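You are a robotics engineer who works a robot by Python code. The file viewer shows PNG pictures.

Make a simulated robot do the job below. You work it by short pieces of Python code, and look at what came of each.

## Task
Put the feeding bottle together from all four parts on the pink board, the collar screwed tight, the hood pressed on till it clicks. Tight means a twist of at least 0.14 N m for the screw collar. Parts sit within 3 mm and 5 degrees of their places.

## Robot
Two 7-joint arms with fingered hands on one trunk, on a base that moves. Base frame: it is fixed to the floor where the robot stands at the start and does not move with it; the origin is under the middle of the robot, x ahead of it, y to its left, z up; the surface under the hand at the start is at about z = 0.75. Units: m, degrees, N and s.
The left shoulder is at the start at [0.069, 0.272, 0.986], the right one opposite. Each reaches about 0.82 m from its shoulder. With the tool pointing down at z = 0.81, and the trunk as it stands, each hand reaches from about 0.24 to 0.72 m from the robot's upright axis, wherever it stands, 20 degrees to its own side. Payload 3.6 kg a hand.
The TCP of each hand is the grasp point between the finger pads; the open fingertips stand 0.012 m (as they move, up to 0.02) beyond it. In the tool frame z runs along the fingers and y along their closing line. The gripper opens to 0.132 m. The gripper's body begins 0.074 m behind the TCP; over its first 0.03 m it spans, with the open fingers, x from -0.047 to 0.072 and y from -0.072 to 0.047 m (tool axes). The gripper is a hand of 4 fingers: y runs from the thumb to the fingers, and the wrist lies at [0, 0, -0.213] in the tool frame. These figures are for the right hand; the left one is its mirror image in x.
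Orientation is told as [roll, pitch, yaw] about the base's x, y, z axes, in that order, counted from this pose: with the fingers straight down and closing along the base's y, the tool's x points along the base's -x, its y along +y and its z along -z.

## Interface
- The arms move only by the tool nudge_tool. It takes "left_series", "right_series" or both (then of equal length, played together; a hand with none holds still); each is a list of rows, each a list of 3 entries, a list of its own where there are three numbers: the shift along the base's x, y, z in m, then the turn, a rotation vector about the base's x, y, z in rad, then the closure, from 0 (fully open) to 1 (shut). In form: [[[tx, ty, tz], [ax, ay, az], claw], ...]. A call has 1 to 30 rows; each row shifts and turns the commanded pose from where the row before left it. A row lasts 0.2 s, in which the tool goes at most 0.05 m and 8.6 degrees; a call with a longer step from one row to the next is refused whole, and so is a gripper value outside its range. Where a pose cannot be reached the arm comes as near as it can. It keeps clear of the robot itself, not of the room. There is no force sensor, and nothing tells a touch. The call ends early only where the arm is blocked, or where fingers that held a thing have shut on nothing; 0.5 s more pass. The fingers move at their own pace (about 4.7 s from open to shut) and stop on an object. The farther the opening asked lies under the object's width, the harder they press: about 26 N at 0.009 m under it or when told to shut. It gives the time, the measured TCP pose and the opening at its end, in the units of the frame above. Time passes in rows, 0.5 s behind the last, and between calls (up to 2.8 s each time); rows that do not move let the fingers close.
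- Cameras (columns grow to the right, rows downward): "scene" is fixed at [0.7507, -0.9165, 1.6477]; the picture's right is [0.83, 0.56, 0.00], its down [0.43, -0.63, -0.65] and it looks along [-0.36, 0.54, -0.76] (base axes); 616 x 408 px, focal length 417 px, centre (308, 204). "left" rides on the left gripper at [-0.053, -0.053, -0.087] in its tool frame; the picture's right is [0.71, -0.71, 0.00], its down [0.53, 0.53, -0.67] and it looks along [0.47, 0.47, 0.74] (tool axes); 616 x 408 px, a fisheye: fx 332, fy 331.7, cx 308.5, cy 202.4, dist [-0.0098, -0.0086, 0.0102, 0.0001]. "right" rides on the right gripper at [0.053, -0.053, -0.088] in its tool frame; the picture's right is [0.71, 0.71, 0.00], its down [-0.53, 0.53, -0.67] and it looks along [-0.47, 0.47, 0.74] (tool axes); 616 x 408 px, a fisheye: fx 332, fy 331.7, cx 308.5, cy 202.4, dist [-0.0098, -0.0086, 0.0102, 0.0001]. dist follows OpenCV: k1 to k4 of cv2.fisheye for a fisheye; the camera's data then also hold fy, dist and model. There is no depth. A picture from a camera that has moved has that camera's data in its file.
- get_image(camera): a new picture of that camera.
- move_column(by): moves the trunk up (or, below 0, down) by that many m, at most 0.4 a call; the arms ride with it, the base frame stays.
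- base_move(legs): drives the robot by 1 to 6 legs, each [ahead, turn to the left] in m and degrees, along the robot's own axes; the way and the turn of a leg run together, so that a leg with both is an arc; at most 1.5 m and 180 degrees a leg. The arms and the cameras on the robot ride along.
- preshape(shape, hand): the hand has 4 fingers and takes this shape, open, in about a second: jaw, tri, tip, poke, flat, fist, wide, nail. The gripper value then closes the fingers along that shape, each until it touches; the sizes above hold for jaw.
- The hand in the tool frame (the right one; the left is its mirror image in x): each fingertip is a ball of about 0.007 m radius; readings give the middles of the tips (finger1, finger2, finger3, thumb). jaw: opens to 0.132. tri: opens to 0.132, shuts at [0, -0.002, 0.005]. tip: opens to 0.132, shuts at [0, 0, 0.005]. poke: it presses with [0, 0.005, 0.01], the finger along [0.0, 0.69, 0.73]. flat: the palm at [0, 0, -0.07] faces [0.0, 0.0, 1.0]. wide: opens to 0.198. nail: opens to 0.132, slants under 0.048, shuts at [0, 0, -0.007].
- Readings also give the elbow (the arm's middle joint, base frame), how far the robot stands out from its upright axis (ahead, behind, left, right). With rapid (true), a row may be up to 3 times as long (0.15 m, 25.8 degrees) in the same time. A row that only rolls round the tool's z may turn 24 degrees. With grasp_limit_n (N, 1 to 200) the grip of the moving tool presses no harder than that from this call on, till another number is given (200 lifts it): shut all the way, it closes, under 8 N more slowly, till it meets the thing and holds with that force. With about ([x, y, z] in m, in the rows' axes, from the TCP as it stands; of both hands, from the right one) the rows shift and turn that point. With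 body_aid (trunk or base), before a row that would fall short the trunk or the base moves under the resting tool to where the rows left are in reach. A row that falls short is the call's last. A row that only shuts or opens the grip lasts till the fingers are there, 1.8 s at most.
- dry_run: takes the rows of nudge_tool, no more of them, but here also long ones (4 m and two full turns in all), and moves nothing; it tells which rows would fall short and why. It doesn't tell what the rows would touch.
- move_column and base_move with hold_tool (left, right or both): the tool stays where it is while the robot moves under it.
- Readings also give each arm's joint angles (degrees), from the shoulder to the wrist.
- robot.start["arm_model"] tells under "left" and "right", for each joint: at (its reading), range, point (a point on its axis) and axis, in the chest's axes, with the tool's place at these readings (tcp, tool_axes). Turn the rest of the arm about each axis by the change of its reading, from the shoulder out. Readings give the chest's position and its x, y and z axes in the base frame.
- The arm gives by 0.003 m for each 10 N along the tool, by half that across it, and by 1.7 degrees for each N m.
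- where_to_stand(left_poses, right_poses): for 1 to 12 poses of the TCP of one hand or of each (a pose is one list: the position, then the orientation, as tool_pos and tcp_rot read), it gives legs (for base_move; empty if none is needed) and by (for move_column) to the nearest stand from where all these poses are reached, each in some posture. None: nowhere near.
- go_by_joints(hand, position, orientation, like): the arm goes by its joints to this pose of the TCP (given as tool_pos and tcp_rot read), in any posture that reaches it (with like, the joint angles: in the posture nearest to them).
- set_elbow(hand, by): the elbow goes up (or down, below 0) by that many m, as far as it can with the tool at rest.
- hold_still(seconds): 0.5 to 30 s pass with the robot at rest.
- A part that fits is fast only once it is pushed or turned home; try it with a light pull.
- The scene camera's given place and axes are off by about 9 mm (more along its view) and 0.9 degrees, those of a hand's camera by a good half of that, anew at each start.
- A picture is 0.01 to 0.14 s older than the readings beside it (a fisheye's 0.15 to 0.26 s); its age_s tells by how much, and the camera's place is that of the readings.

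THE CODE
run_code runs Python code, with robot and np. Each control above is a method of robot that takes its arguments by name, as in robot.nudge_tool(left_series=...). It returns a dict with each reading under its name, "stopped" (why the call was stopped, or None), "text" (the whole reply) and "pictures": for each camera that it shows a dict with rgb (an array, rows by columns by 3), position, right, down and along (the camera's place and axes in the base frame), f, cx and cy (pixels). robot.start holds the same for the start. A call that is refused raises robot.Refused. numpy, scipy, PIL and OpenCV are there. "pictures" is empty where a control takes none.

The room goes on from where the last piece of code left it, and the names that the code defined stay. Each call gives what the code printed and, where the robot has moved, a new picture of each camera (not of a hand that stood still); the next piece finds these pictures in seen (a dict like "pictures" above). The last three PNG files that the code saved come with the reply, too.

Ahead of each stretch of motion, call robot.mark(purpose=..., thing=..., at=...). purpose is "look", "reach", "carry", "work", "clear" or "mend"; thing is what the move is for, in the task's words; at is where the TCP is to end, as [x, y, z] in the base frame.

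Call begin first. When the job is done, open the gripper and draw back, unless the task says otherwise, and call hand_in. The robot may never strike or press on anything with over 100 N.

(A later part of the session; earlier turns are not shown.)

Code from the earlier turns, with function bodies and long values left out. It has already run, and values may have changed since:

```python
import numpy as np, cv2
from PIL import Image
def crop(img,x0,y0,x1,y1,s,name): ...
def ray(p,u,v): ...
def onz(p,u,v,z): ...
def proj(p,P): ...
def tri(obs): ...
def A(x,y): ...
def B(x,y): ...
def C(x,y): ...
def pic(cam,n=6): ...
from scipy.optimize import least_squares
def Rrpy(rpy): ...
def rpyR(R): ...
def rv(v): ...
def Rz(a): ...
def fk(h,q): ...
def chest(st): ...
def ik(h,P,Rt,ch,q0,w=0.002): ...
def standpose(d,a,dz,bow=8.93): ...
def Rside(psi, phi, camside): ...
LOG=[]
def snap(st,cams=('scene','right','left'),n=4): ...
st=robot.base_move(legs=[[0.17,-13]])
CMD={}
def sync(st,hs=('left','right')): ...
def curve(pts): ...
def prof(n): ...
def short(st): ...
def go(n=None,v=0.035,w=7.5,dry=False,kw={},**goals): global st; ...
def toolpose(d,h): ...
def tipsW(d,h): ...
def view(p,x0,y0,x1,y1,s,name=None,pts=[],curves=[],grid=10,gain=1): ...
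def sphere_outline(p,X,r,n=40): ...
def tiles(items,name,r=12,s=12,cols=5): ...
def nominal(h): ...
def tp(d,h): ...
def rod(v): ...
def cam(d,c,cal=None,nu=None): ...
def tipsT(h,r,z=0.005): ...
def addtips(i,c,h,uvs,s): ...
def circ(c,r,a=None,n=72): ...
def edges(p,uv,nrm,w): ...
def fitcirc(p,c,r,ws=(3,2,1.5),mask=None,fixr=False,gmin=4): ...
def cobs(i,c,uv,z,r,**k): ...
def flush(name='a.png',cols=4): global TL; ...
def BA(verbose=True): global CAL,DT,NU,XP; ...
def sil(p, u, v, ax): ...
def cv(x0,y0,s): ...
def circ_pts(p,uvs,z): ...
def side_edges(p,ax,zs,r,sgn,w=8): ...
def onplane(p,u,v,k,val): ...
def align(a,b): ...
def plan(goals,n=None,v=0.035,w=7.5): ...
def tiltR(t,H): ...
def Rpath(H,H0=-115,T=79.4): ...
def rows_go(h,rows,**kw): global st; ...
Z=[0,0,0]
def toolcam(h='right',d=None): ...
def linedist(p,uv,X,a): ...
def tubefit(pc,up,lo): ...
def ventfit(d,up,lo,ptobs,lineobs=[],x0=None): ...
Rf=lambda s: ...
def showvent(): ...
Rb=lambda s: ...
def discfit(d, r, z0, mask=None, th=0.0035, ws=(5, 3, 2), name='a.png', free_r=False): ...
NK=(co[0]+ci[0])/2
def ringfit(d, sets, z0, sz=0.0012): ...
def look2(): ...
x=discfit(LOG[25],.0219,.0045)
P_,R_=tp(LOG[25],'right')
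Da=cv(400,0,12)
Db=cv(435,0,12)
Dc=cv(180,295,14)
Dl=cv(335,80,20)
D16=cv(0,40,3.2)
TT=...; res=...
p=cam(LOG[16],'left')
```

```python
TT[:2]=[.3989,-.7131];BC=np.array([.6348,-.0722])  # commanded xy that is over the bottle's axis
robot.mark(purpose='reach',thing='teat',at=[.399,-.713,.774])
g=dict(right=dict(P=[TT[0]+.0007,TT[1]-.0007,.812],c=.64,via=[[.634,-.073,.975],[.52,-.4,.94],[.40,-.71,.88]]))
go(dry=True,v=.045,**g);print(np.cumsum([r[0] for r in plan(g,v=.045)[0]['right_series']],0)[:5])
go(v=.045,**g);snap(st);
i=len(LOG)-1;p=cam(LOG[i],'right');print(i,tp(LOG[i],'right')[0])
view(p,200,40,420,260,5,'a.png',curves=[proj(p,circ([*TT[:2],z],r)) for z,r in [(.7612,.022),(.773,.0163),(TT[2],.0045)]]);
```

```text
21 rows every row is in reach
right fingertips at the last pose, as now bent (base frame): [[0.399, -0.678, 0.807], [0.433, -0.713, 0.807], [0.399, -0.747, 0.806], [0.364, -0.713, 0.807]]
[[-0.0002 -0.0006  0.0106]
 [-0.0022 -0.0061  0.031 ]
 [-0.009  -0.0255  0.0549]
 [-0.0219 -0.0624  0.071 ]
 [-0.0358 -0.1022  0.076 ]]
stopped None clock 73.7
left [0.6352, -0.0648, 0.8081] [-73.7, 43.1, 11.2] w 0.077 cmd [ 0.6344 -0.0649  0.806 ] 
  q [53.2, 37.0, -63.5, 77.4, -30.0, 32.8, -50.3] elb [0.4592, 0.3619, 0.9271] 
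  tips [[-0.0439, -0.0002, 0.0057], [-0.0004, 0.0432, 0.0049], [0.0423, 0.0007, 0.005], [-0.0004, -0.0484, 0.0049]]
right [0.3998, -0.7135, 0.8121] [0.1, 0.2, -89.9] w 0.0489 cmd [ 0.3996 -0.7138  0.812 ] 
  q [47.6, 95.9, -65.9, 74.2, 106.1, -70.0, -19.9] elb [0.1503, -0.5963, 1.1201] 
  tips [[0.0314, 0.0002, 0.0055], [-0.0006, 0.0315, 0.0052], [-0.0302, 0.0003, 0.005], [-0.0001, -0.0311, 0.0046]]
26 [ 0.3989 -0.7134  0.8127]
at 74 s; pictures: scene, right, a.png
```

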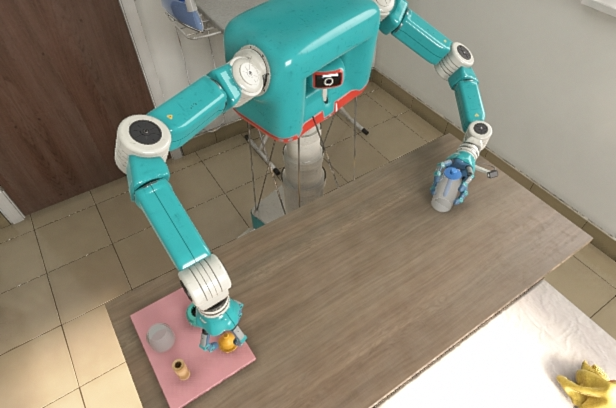

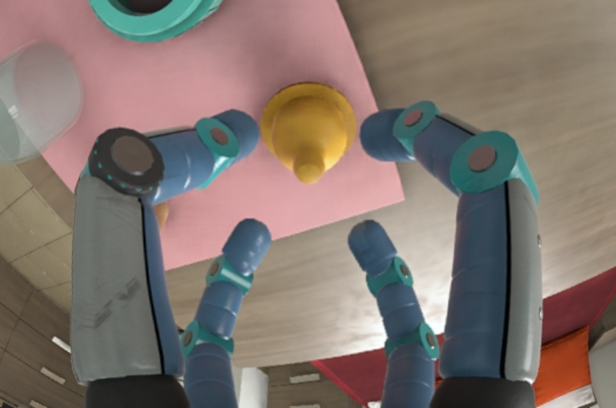

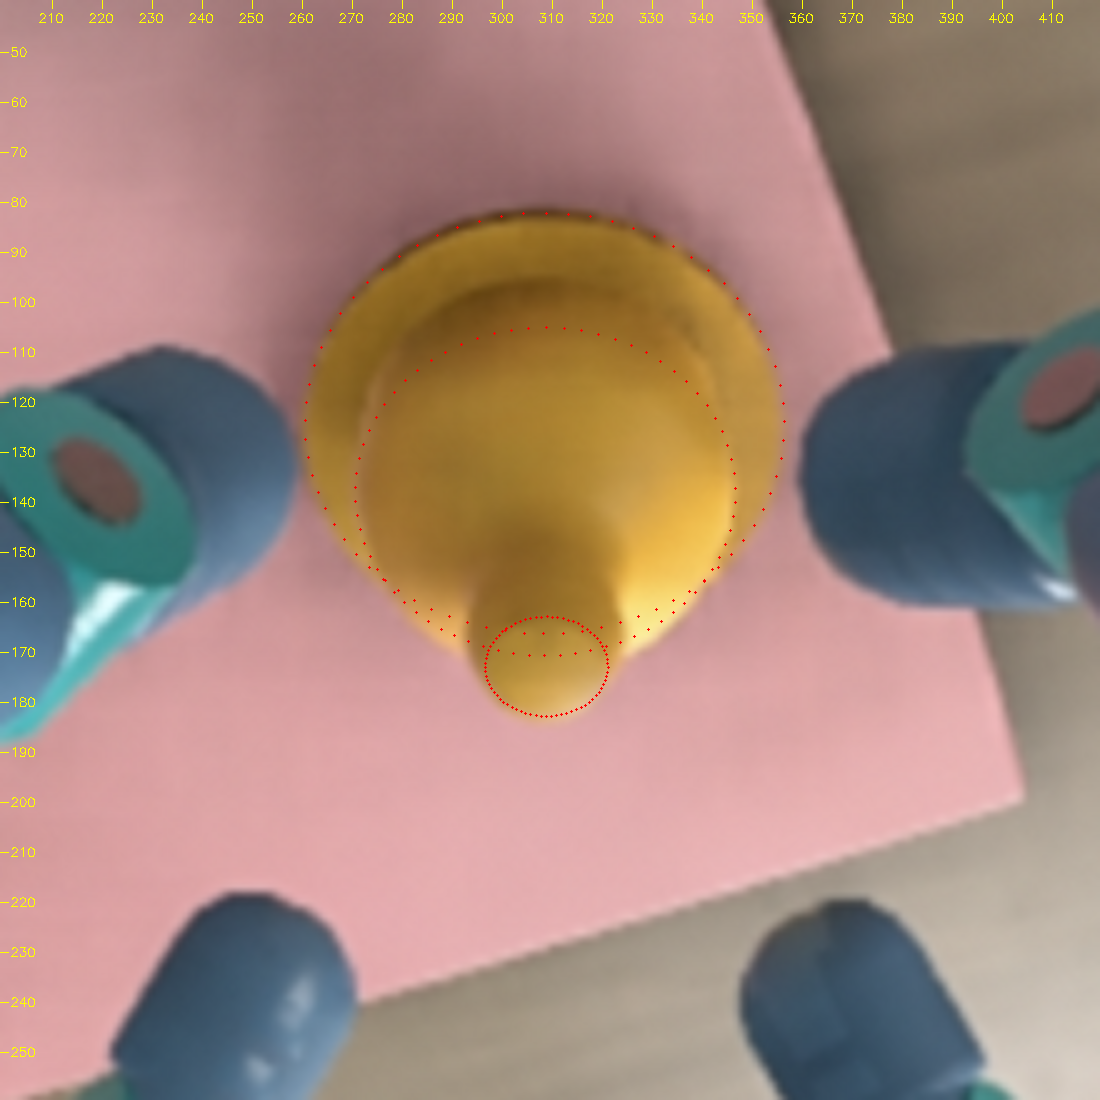

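```python
go(v=.012,right=dict(P=CMD['right']['P']+[0,0,-.0388],c=.69))
rows_go('right',[[Z,Z,.82]],grasp_limit_n=5);snap(st);
i=len(LOG)-1;p=cam(LOG[i],'right');print(i,tp(LOG[i],'right')[0])
view(p,200,90,420,290,5,'a.png',curves=[proj(p,circ([*TT[:2],z],r)) for z,r in [(.7612,.022),(.773,.0163),(TT[2],.0045)]]);
```

```text
stopped None clock 75.2
left [0.6352, -0.0648, 0.8081] [-73.7, 43.1, 11.2] w 0.077 cmd [ 0.6344 -0.0649  0.806 ] 
  q [53.2, 37.0, -63.5, 77.4, -30.0, 32.8, -50.3] elb [0.4592, 0.3619, 0.9271] 
  tips [[-0.0439, -0.0002, 0.0057], [-0.0004, 0.0432, 0.0049], [0.0423, 0.0007, 0.005], [-0.0004, -0.0484, 0.0049]]
right [0.3976, -0.7138, 0.7723] [0.1, 0.2, -89.9] w 0.0398 cmd [ 0.3996 -0.7138  0.7732] 
  q [44.5, 92.5, -66.7, 72.2, 105.4, -65.7, -20.3] elb [0.1581, -0.594, 1.0982] 
  tips [[0.0269, 0.0002, 0.0053], [-0.0002, 0.0279, 0.0054], [-0.0277, -0.0001, 0.0049], [0.0005, -0.0268, 0.006]]
stopped None clock 76.3
left [0.6352, -0.0649, 0.808] [-73.7, 43.1, 11.2] w 0.077 cmd [ 0.6344 -0.0649  0.806 ] 
  q [53.2, 37.0, -63.5, 77.4, -30.0, 32.8, -50.3] elb [0.4592, 0.3619, 0.9271] 
  tips [[-0.0439, -0.0002, 0.0057], [-0.0004, 0.0432, 0.0049], [0.0423, 0.0007, 0.005], [-0.0004, -0.0484, 0.0049]]
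right [0.3977, -0.7138, 0.7728] [0.1, 0.2, -89.9] w 0.0294 cmd [ 0.3996 -0.7138  0.7732] 
  q [44.5, 92.6, -66.7, 72.3, 105.5, -65.7, -20.3] elb [0.1561, -0.5947, 1.0968] 
  tips [[0.0231, -0.0003, 0.0061], [0.0003, 0.0207, 0.004], [-0.0229, -0.0004, 0.0049], [-0.0008, -0.0198, 0.0043]]
27 [ 0.3974 -0.713   0.7732]
at 76 s; pictures: scene, right, a.png
```

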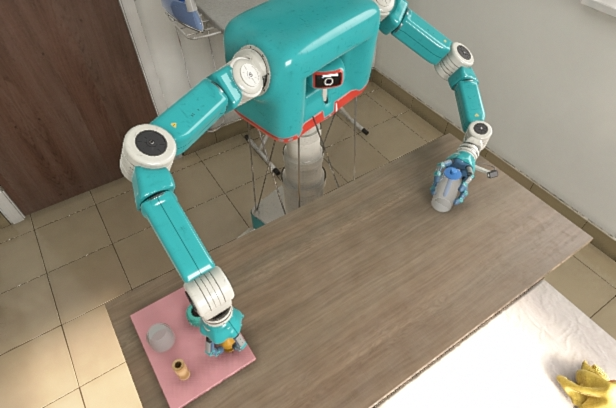

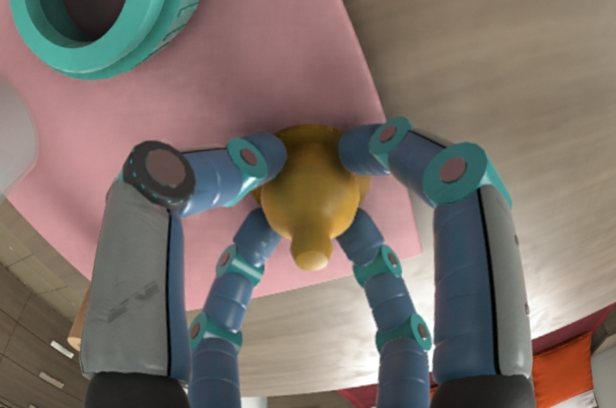

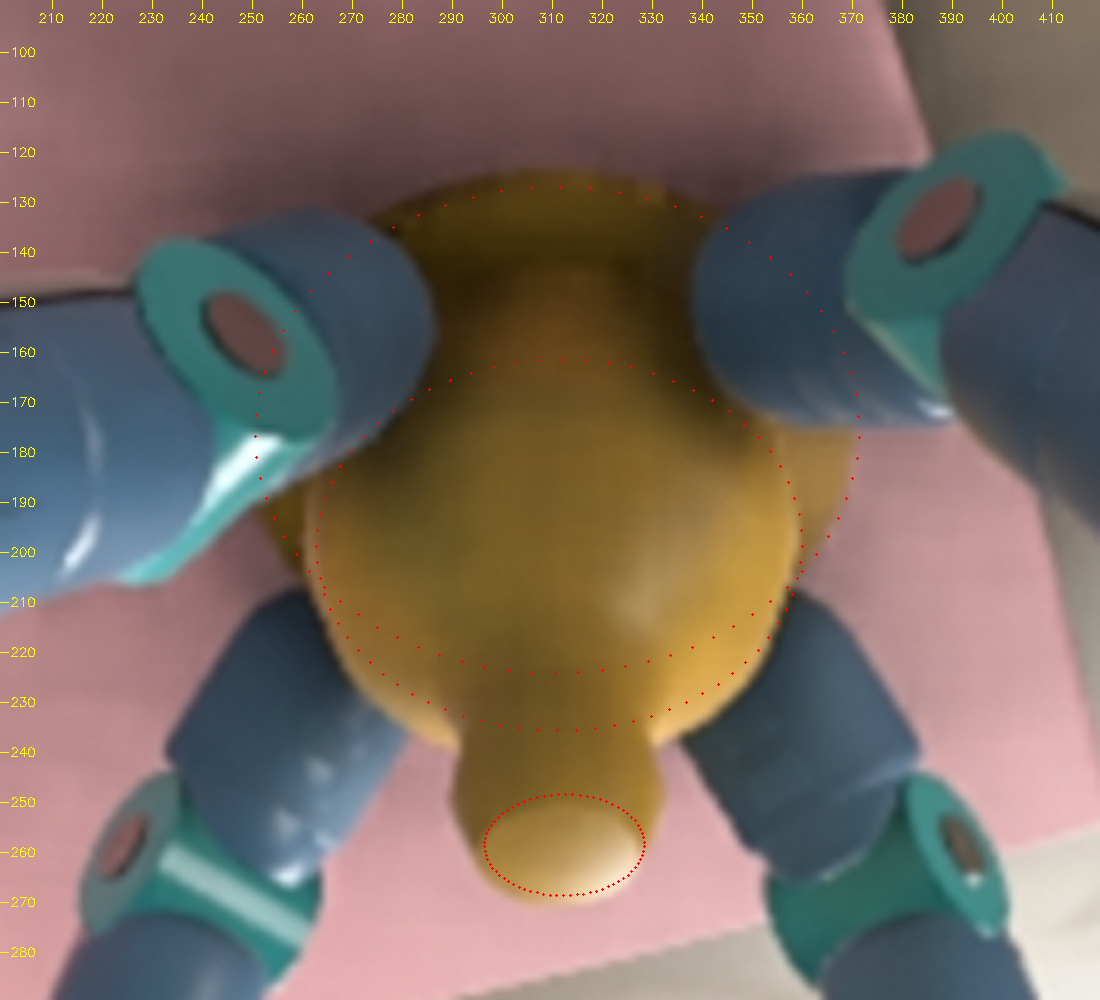

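```python
robot.mark(purpose='carry',thing='teat',at=[0.635,-0.071,0.894])
go(v=.008,right=dict(P=CMD['right']['P']+[0,0,.028]),kw=dict(grasp_limit_n=5));snap(st);
Image.fromarray(np.hstack([view(LOG[i]['right'],225,105,395,285,4.5,gain=1.4) for i in (-2,-1)])).save('a.png')
view(LOG[-1]['left'],335,70,415,125,14,'b.png');
```

```text
stopped None clock 77.8
left [0.6352, -0.0648, 0.8081] [-73.7, 43.1, 11.2] w 0.077 cmd [ 0.6344 -0.0649  0.806 ] 
  q [53.2, 37.0, -63.5, 77.4, -30.0, 32.8, -50.3] elb [0.4592, 0.3619, 0.9271] 
  tips [[-0.0439, -0.0002, 0.0057], [-0.0004, 0.0432, 0.0049], [0.0423, 0.0007, 0.005], [-0.0004, -0.0484, 0.0049]]
right [0.3995, -0.7141, 0.802] [0.1, 0.2, -89.9] w 0.0294 cmd [ 0.3996 -0.7138  0.8012] 
  q [46.2, 94.9, -65.2, 73.4, 105.7, -69.1, -20.1] elb [0.1517, -0.5949, 1.1106] 
  tips [[0.0231, -0.0003, 0.0061], [0.0003, 0.0207, 0.004], [-0.0229, -0.0004, 0.0049], [-0.0008, -0.0198, 0.0043]]
at 78 s; pictures: scene, right, a.png, b.png
```

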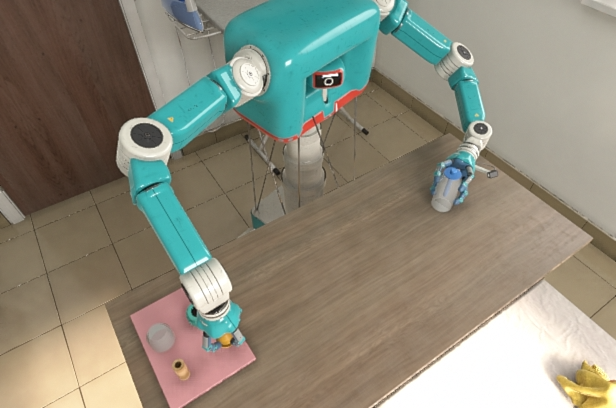

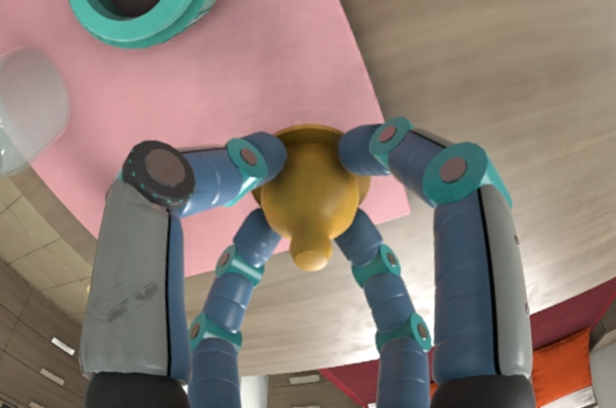

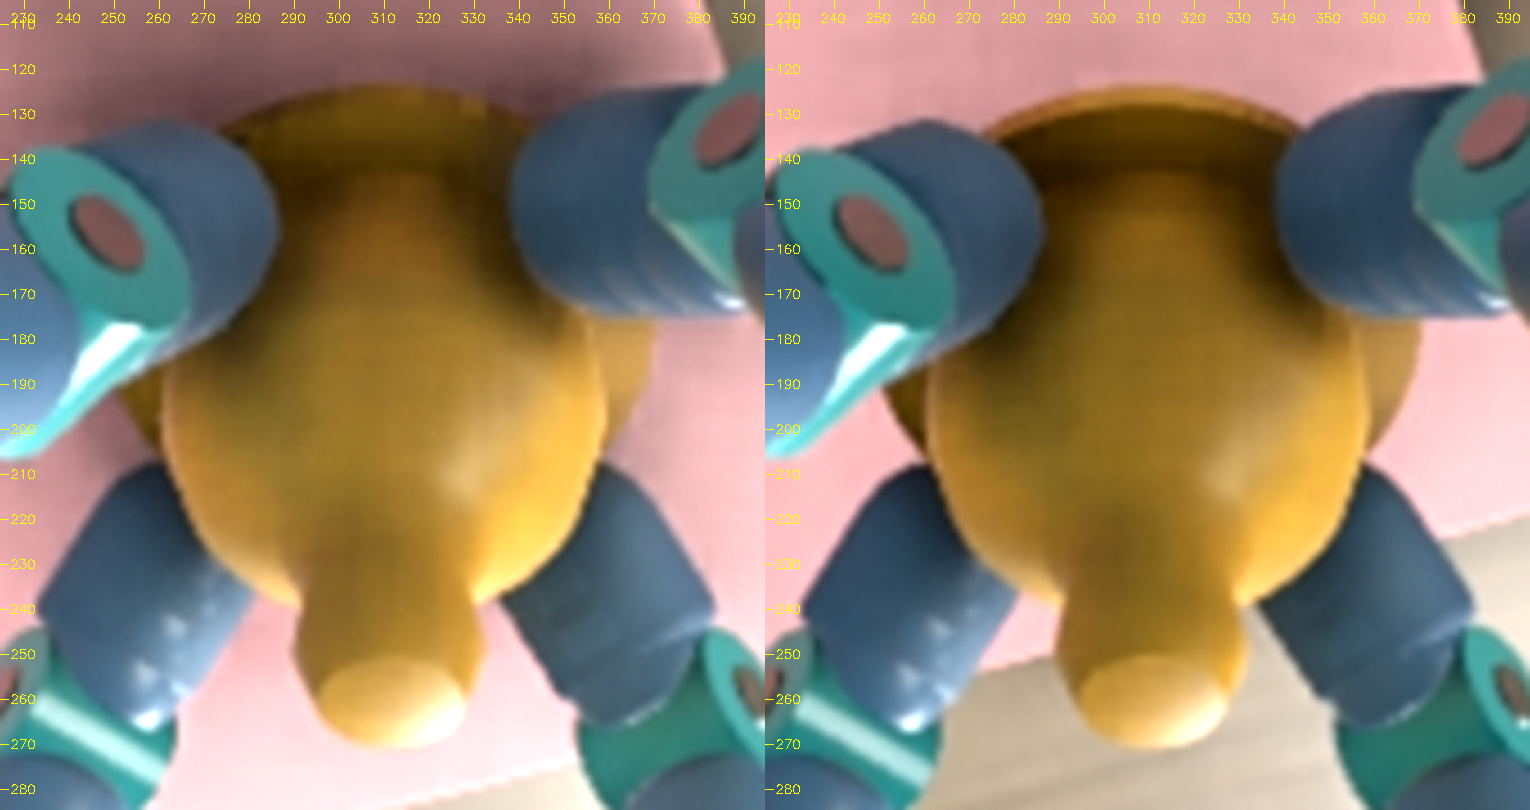

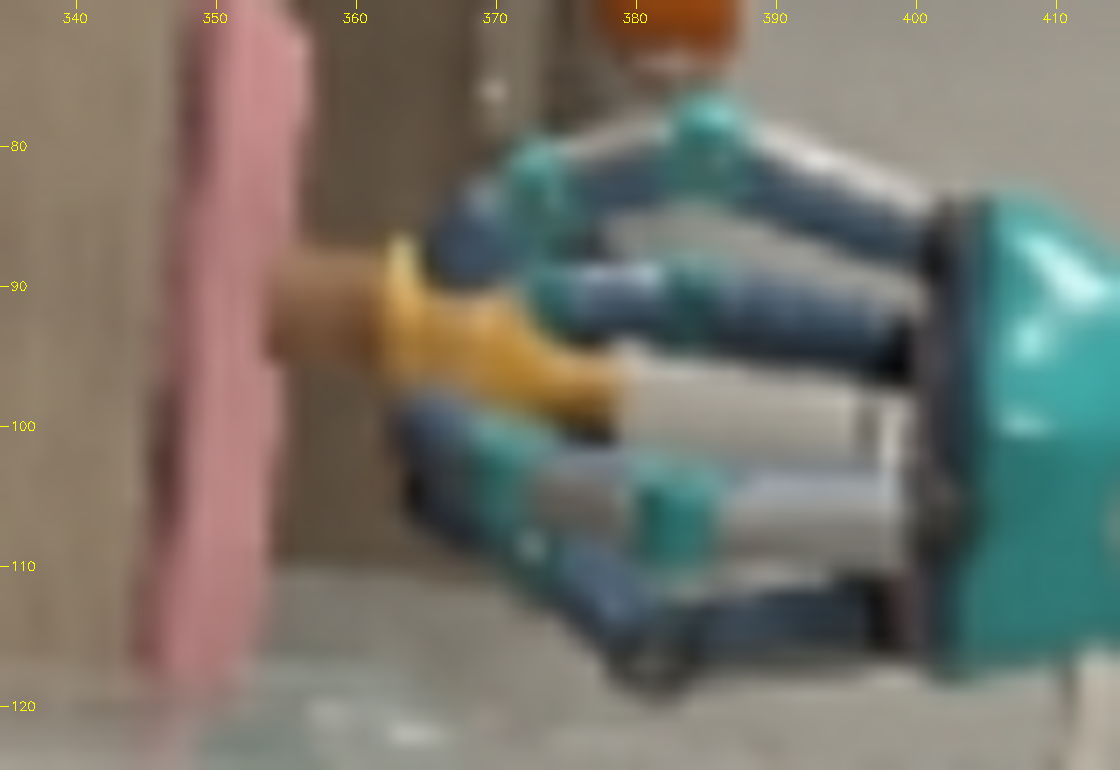

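```python
g=dict(right=dict(P=[*BC,.922],via=[[.54,-.34,.80],[.605,-.16,.935]]))
tr=CMD['right']['P']+np.cumsum([r[0] for r in plan(g,v=.034)[0]['right_series']],0);print(len(tr),tr[-8:])
go(dry=True,v=.034,**g)
go(v=.034,kw=dict(grasp_limit_n=5),**g);snap(st);look2()
```

```text
24 [[ 0.5771 -0.2373  0.8766]
 [ 0.5868 -0.21    0.8936]
 [ 0.5971 -0.1812  0.9075]
 [ 0.6077 -0.151   0.9176]
 [ 0.6185 -0.1197  0.9232]
 [ 0.6267 -0.096   0.924 ]
 [ 0.6321 -0.0801  0.923 ]
 [ 0.6348 -0.0722  0.922 ]]
24 rows every row is in reach
right fingertips at the last pose, as now bent (base frame): [[0.635, -0.048, 0.915], [0.656, -0.071, 0.917], [0.635, -0.094, 0.916], [0.615, -0.071, 0.916]]
stopped None clock 83.1
left [0.6354, -0.0649, 0.808] [-73.7, 43.1, 11.2] w 0.0772 cmd [ 0.6344 -0.0649  0.806 ] 
  q [53.2, 36.9, -63.4, 77.3, -30.0, 32.9, -50.3] elb [0.4592, 0.3619, 0.9271] 
  tips [[-0.0439, -0.0002, 0.0057], [-0.0004, 0.0432, 0.0049], [0.0423, 0.0007, 0.005], [-0.0004, -0.0484, 0.0049]]
right [0.6339, -0.0705, 0.9206] [0.1, 0.2, -90.0] w 0.0294 cmd [ 0.6348 -0.0722  0.922 ] 
  q [95.9, 16.6, -67.8, 59.5, 89.2, -95.1, 53.5] elb [0.4421, -0.2843, 1.1083] 
  tips [[0.0231, -0.0003, 0.0061], [0.0003, 0.0207, 0.004], [-0.0229, -0.0004, 0.0049], [-0.0008, -0.0198, 0.0043]]
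29 [ 0.6337 -0.0707  0.9208]
at 83 s; pictures: scene, right, a.png, b.png, c.png
```

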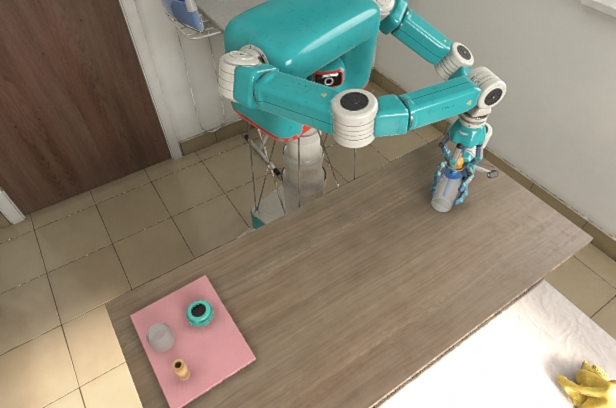

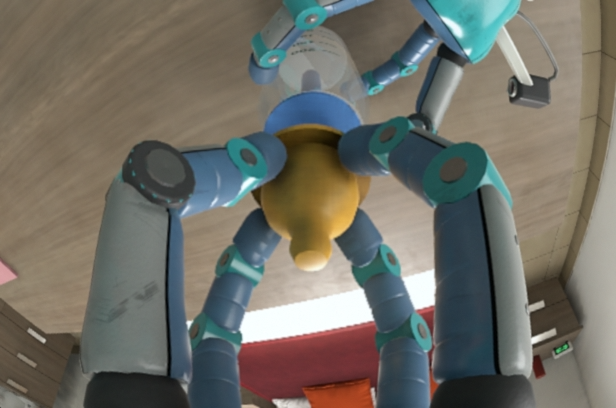

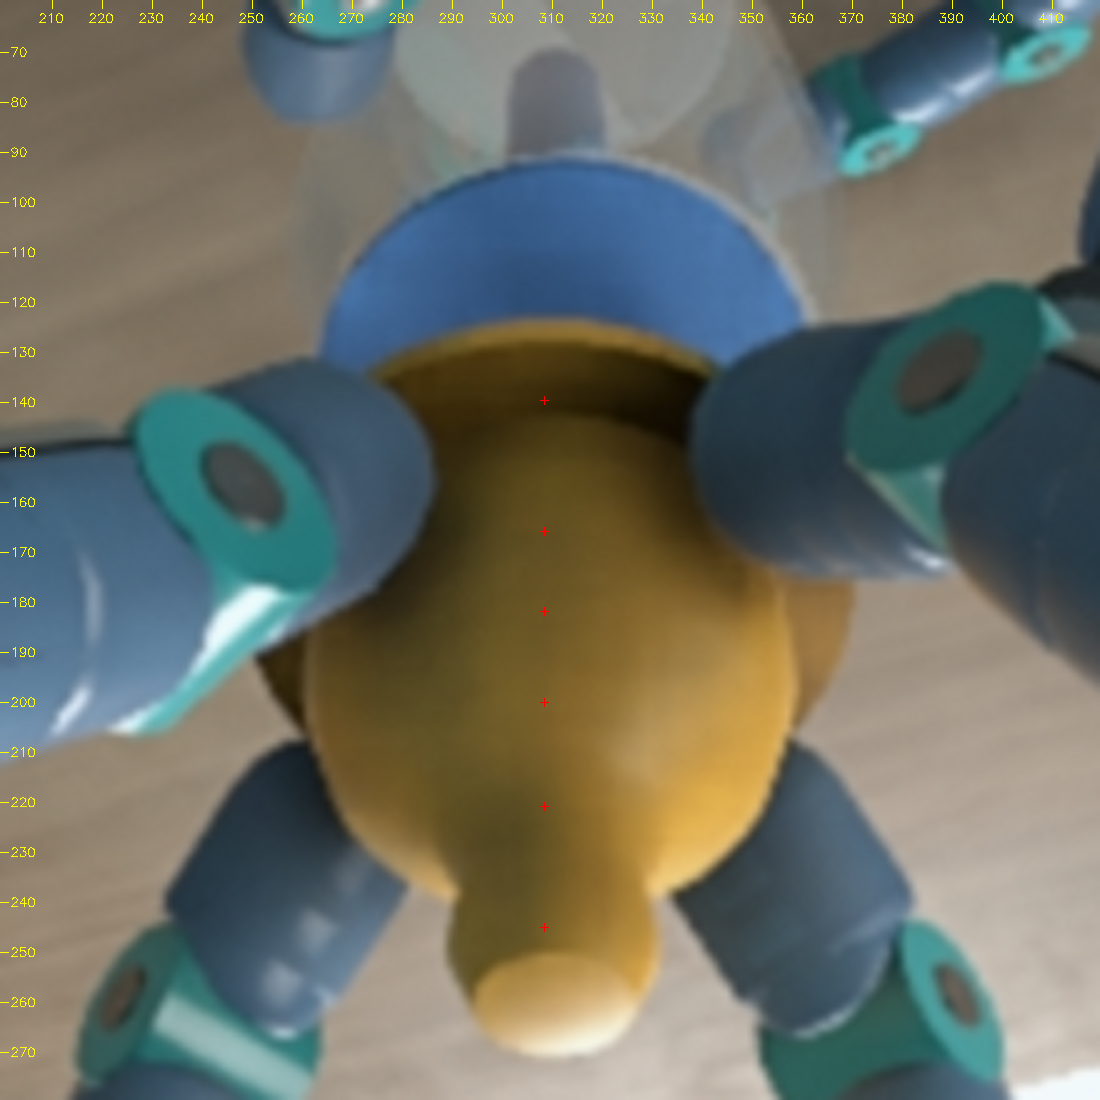

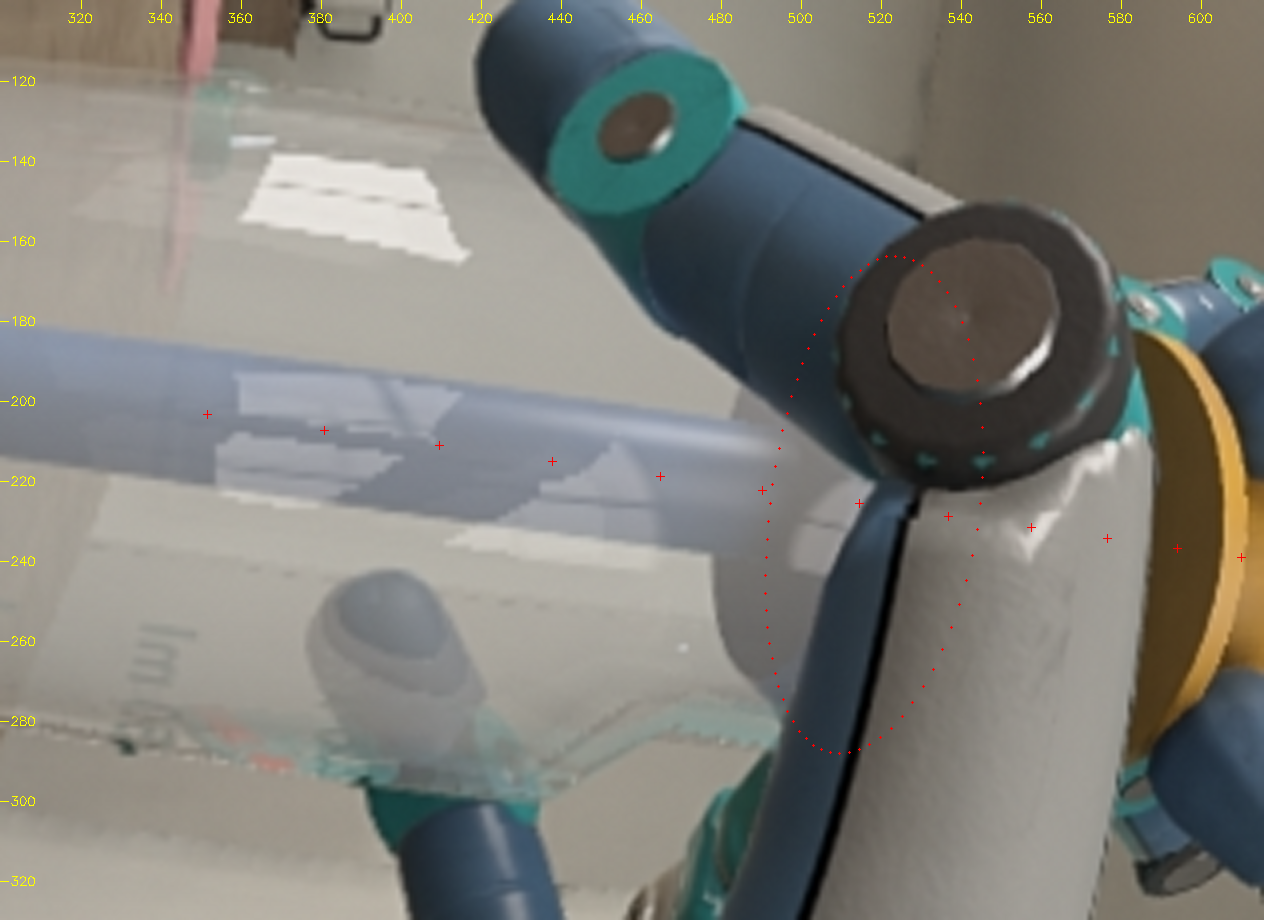

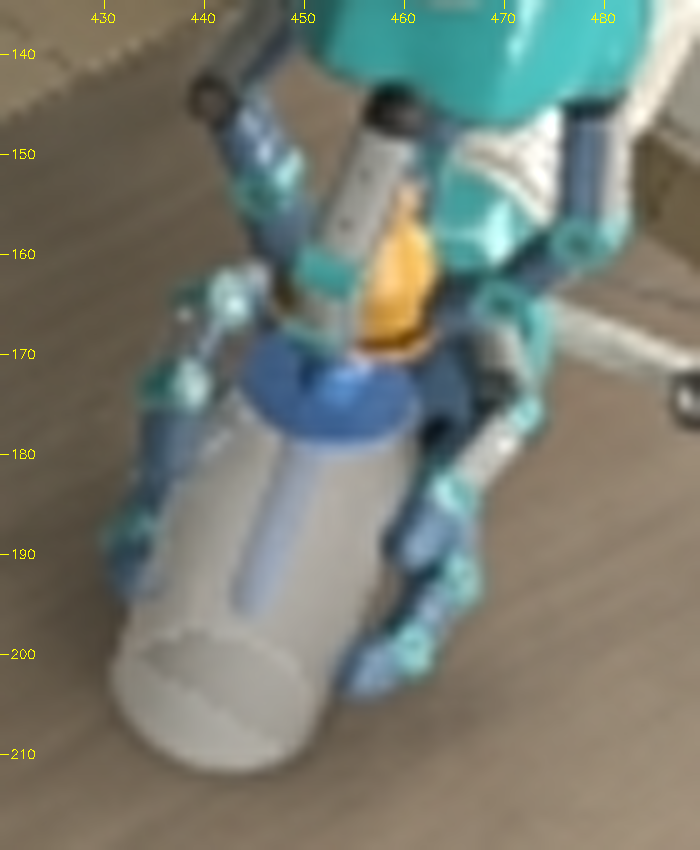

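```python
Da=cv(200,60,5);Db=cv(300,100,4);d=LOG[-1]
wv=ringfit(d,[(.0219,0,[Da(*q) for q in [(319,350),(338,288),(400,215),(480,175),(562,163),(650,178),(730,222),(785,285),(805,325)]])],.9208-.8796)
wt=ringfit(d,[(.022,0,[Da(*q) for q in [(385,392),(460,353),(550,340),(640,350),(712,380),(853,600),(840,665),(805,725),(256,665),(295,725)]])],.0117)
print(wv-wt)
p=cam(d,'left');L=[Db(*q) for q in [(1140,330),(1180,358),(1212,440),(1225,530),(1218,620),(1195,690),(1160,740),(1132,760)]]
s=least_squares(lambda x:[np.min(np.linalg.norm(proj(p,circ(x,.022,n=2000))-q,axis=1)) for q in L],[*NK[:2],.9065],x_scale=.001);print(s.x,s.fun.round(1),(s.x-NK)[:2]@[.75,-.66])
for sg in (1,-1): print(side_edges(p,NK,[.805,.81,.845,.85,.855],.00575,sg,w=5)[1][:,0])
```

```text
tool [0.0005 0.0019 0.0424] world [ 0.0019  0.0007 -0.0424] [ 1.  -1.2 -0.2  0.6  0.6  0.4 -0.2 -0.7 -0.7  0.2]
tool [-0.0002  0.0008  0.0105] world [ 0.0009 -0.0002 -0.0105] [-1.  -2.4  0.4  1.   1.1  0.1 -0.7 -0.1  0.4  0.9  0.1]
[ 0.0011  0.0009 -0.0319]
[ 0.6354 -0.0676  0.9034] [0.2 0.5 1.3 0.6 0.7 1.2 0.5 1.1] -0.0020667808007345085
[0.0057 0.0058 0.0058 0.0055 0.0045]
[-0.0061 -0.0059 -0.0062 -0.006  -0.0062]
at 83 s; pictures: none, as the robot has not moved
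```

```python
rows_go('right',[[[.001,.0002,-.005],Z,.82],[[.0007,.0002,-.005],Z,.82],[[0,0,-.003],Z,.82]],grasp_limit_n=5);snap(st);look2()
```

```text
stopped None clock 84.2
left [0.6354, -0.0648, 0.808] [-73.7, 43.1, 11.2] w 0.0772 cmd [ 0.6344 -0.0649  0.806 ] 
  q [53.2, 36.9, -63.5, 77.3, -30.0, 32.9, -50.3] elb [0.4592, 0.3619, 0.9271] 
  tips [[-0.0439, -0.0002, 0.0057], [-0.0004, 0.0432, 0.0049], [0.0423, 0.0007, 0.005], [-0.0004, -0.0484, 0.0049]]
right [0.6359, -0.0704, 0.9093] [0.1, 0.2, -89.9] w 0.0294 cmd [ 0.6365 -0.0718  0.909 ] 
  q [95.0, 16.0, -68.2, 58.7, 88.4, -94.2, 53.0] elb [0.4417, -0.285, 1.1047] 
  tips [[0.0231, -0.0003, 0.0061], [0.0003, 0.0207, 0.004], [-0.0229, -0.0004, 0.0049], [-0.0008, -0.0198, 0.0043]]
30 [ 0.636  -0.0698  0.9095]
at 84 s; pictures: scene, right, a.png, b.png, c.png
```

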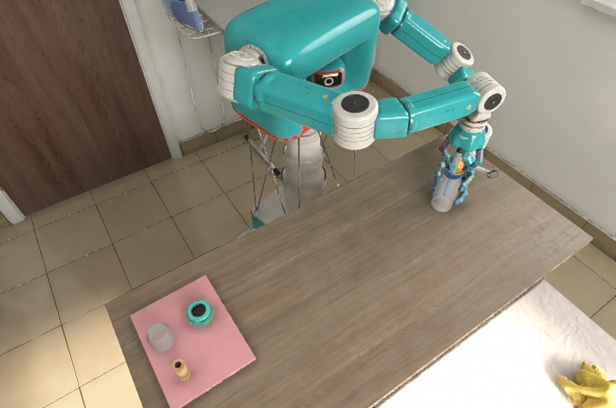

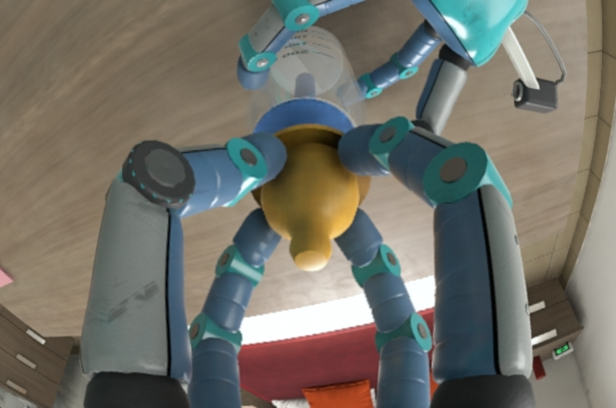

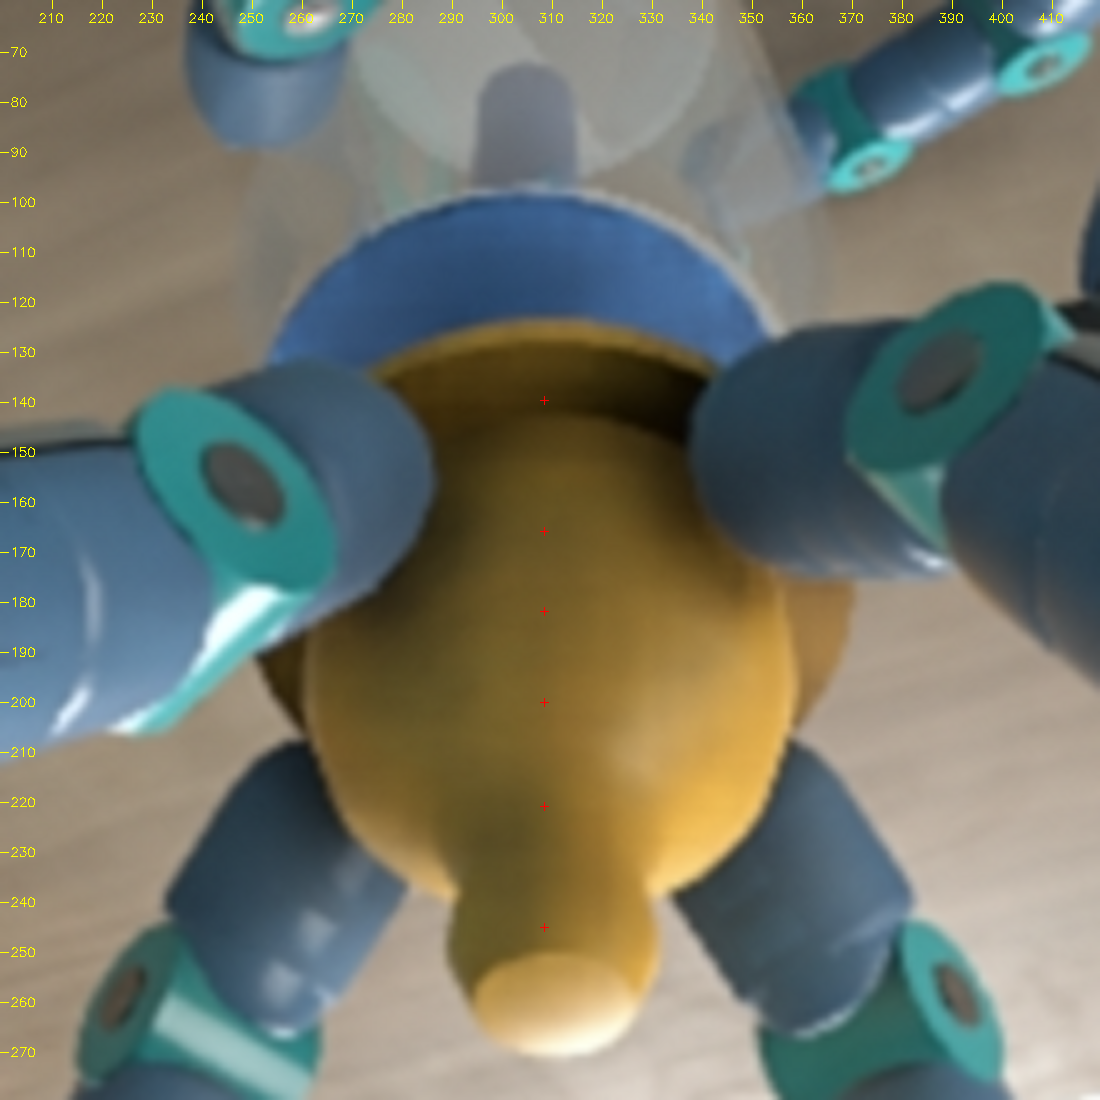

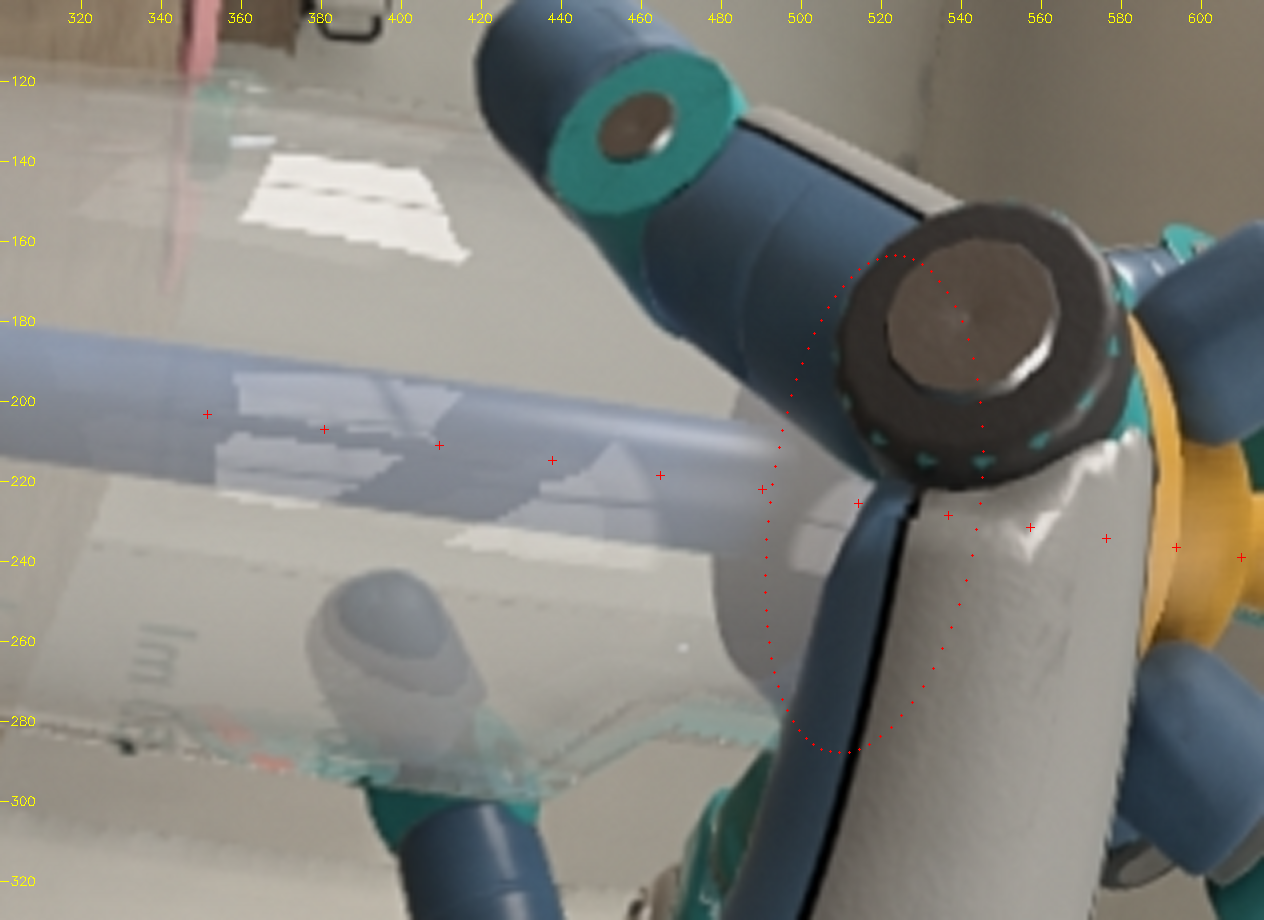

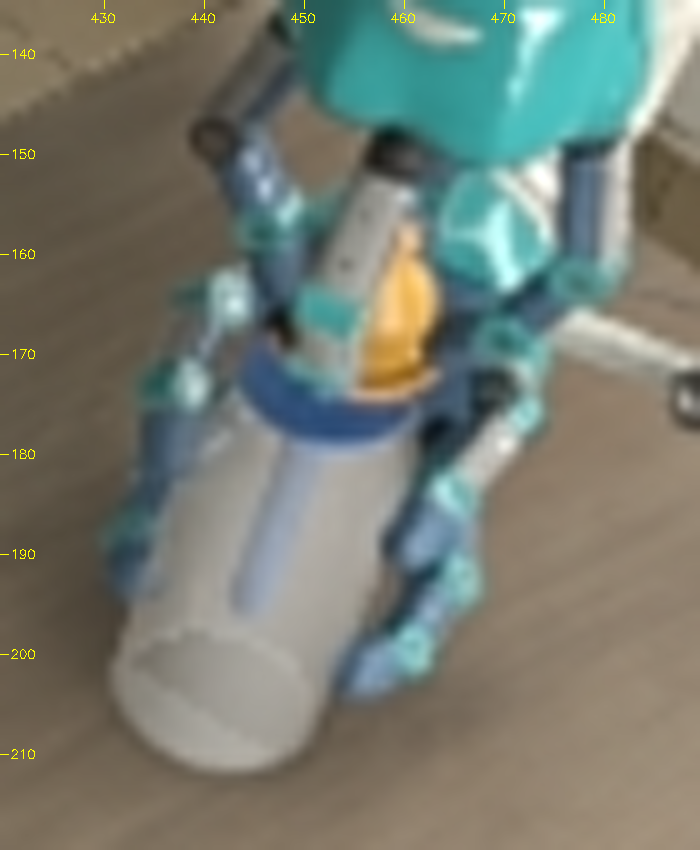

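```python
wv=ringfit(LOG[-1],[(.0219,0,[Da(*q) for q in [(270,360),(300,300),(360,243),(440,208),(522,197),(610,210),(690,250),(745,300),(772,340)]])],.909-.8796);print(wv-wt)
rows_go('right',[[[-.0015,-.0006,-.001],Z,.82],[[-.0009,-.0003,-.002],Z,.82]],grasp_limit_n=5);snap(st);look2()
```

```text
tool [-0.0005 -0.0019  0.0306] world [-0.0018 -0.0004 -0.0306] [ 1.  -1.2 -0.2  0.5  0.4  0.4  0.2 -0.6 -0.5 -0.2]
[-0.0027 -0.0002 -0.0201]
stopped None clock 85.1
left [0.6354, -0.0648, 0.808] [-73.7, 43.1, 11.2] w 0.0772 cmd [ 0.6344 -0.0649  0.806 ] 
  q [53.2, 36.9, -63.5, 77.3, -30.0, 32.9, -50.3] elb [0.4592, 0.3619, 0.9271] 
  tips [[-0.0439, -0.0002, 0.0057], [-0.0004, 0.0432, 0.0049], [0.0423, 0.0007, 0.005], [-0.0004, -0.0484, 0.0049]]
right [0.6327, -0.0706, 0.9055] [0.1, 0.2, -90.0] w 0.0294 cmd [ 0.6341 -0.0727  0.906 ] 
  q [94.5, 16.5, -68.3, 60.1, 88.2, -94.0, 53.8] elb [0.4421, -0.2847, 1.1014] 
  tips [[0.0231, -0.0003, 0.0061], [0.0003, 0.0207, 0.004], [-0.0229, -0.0004, 0.0049], [-0.0008, -0.0198, 0.0043]]
31 [ 0.633  -0.0706  0.906 ]
at 85 s; pictures: scene, right, a.png, b.png, c.png
```

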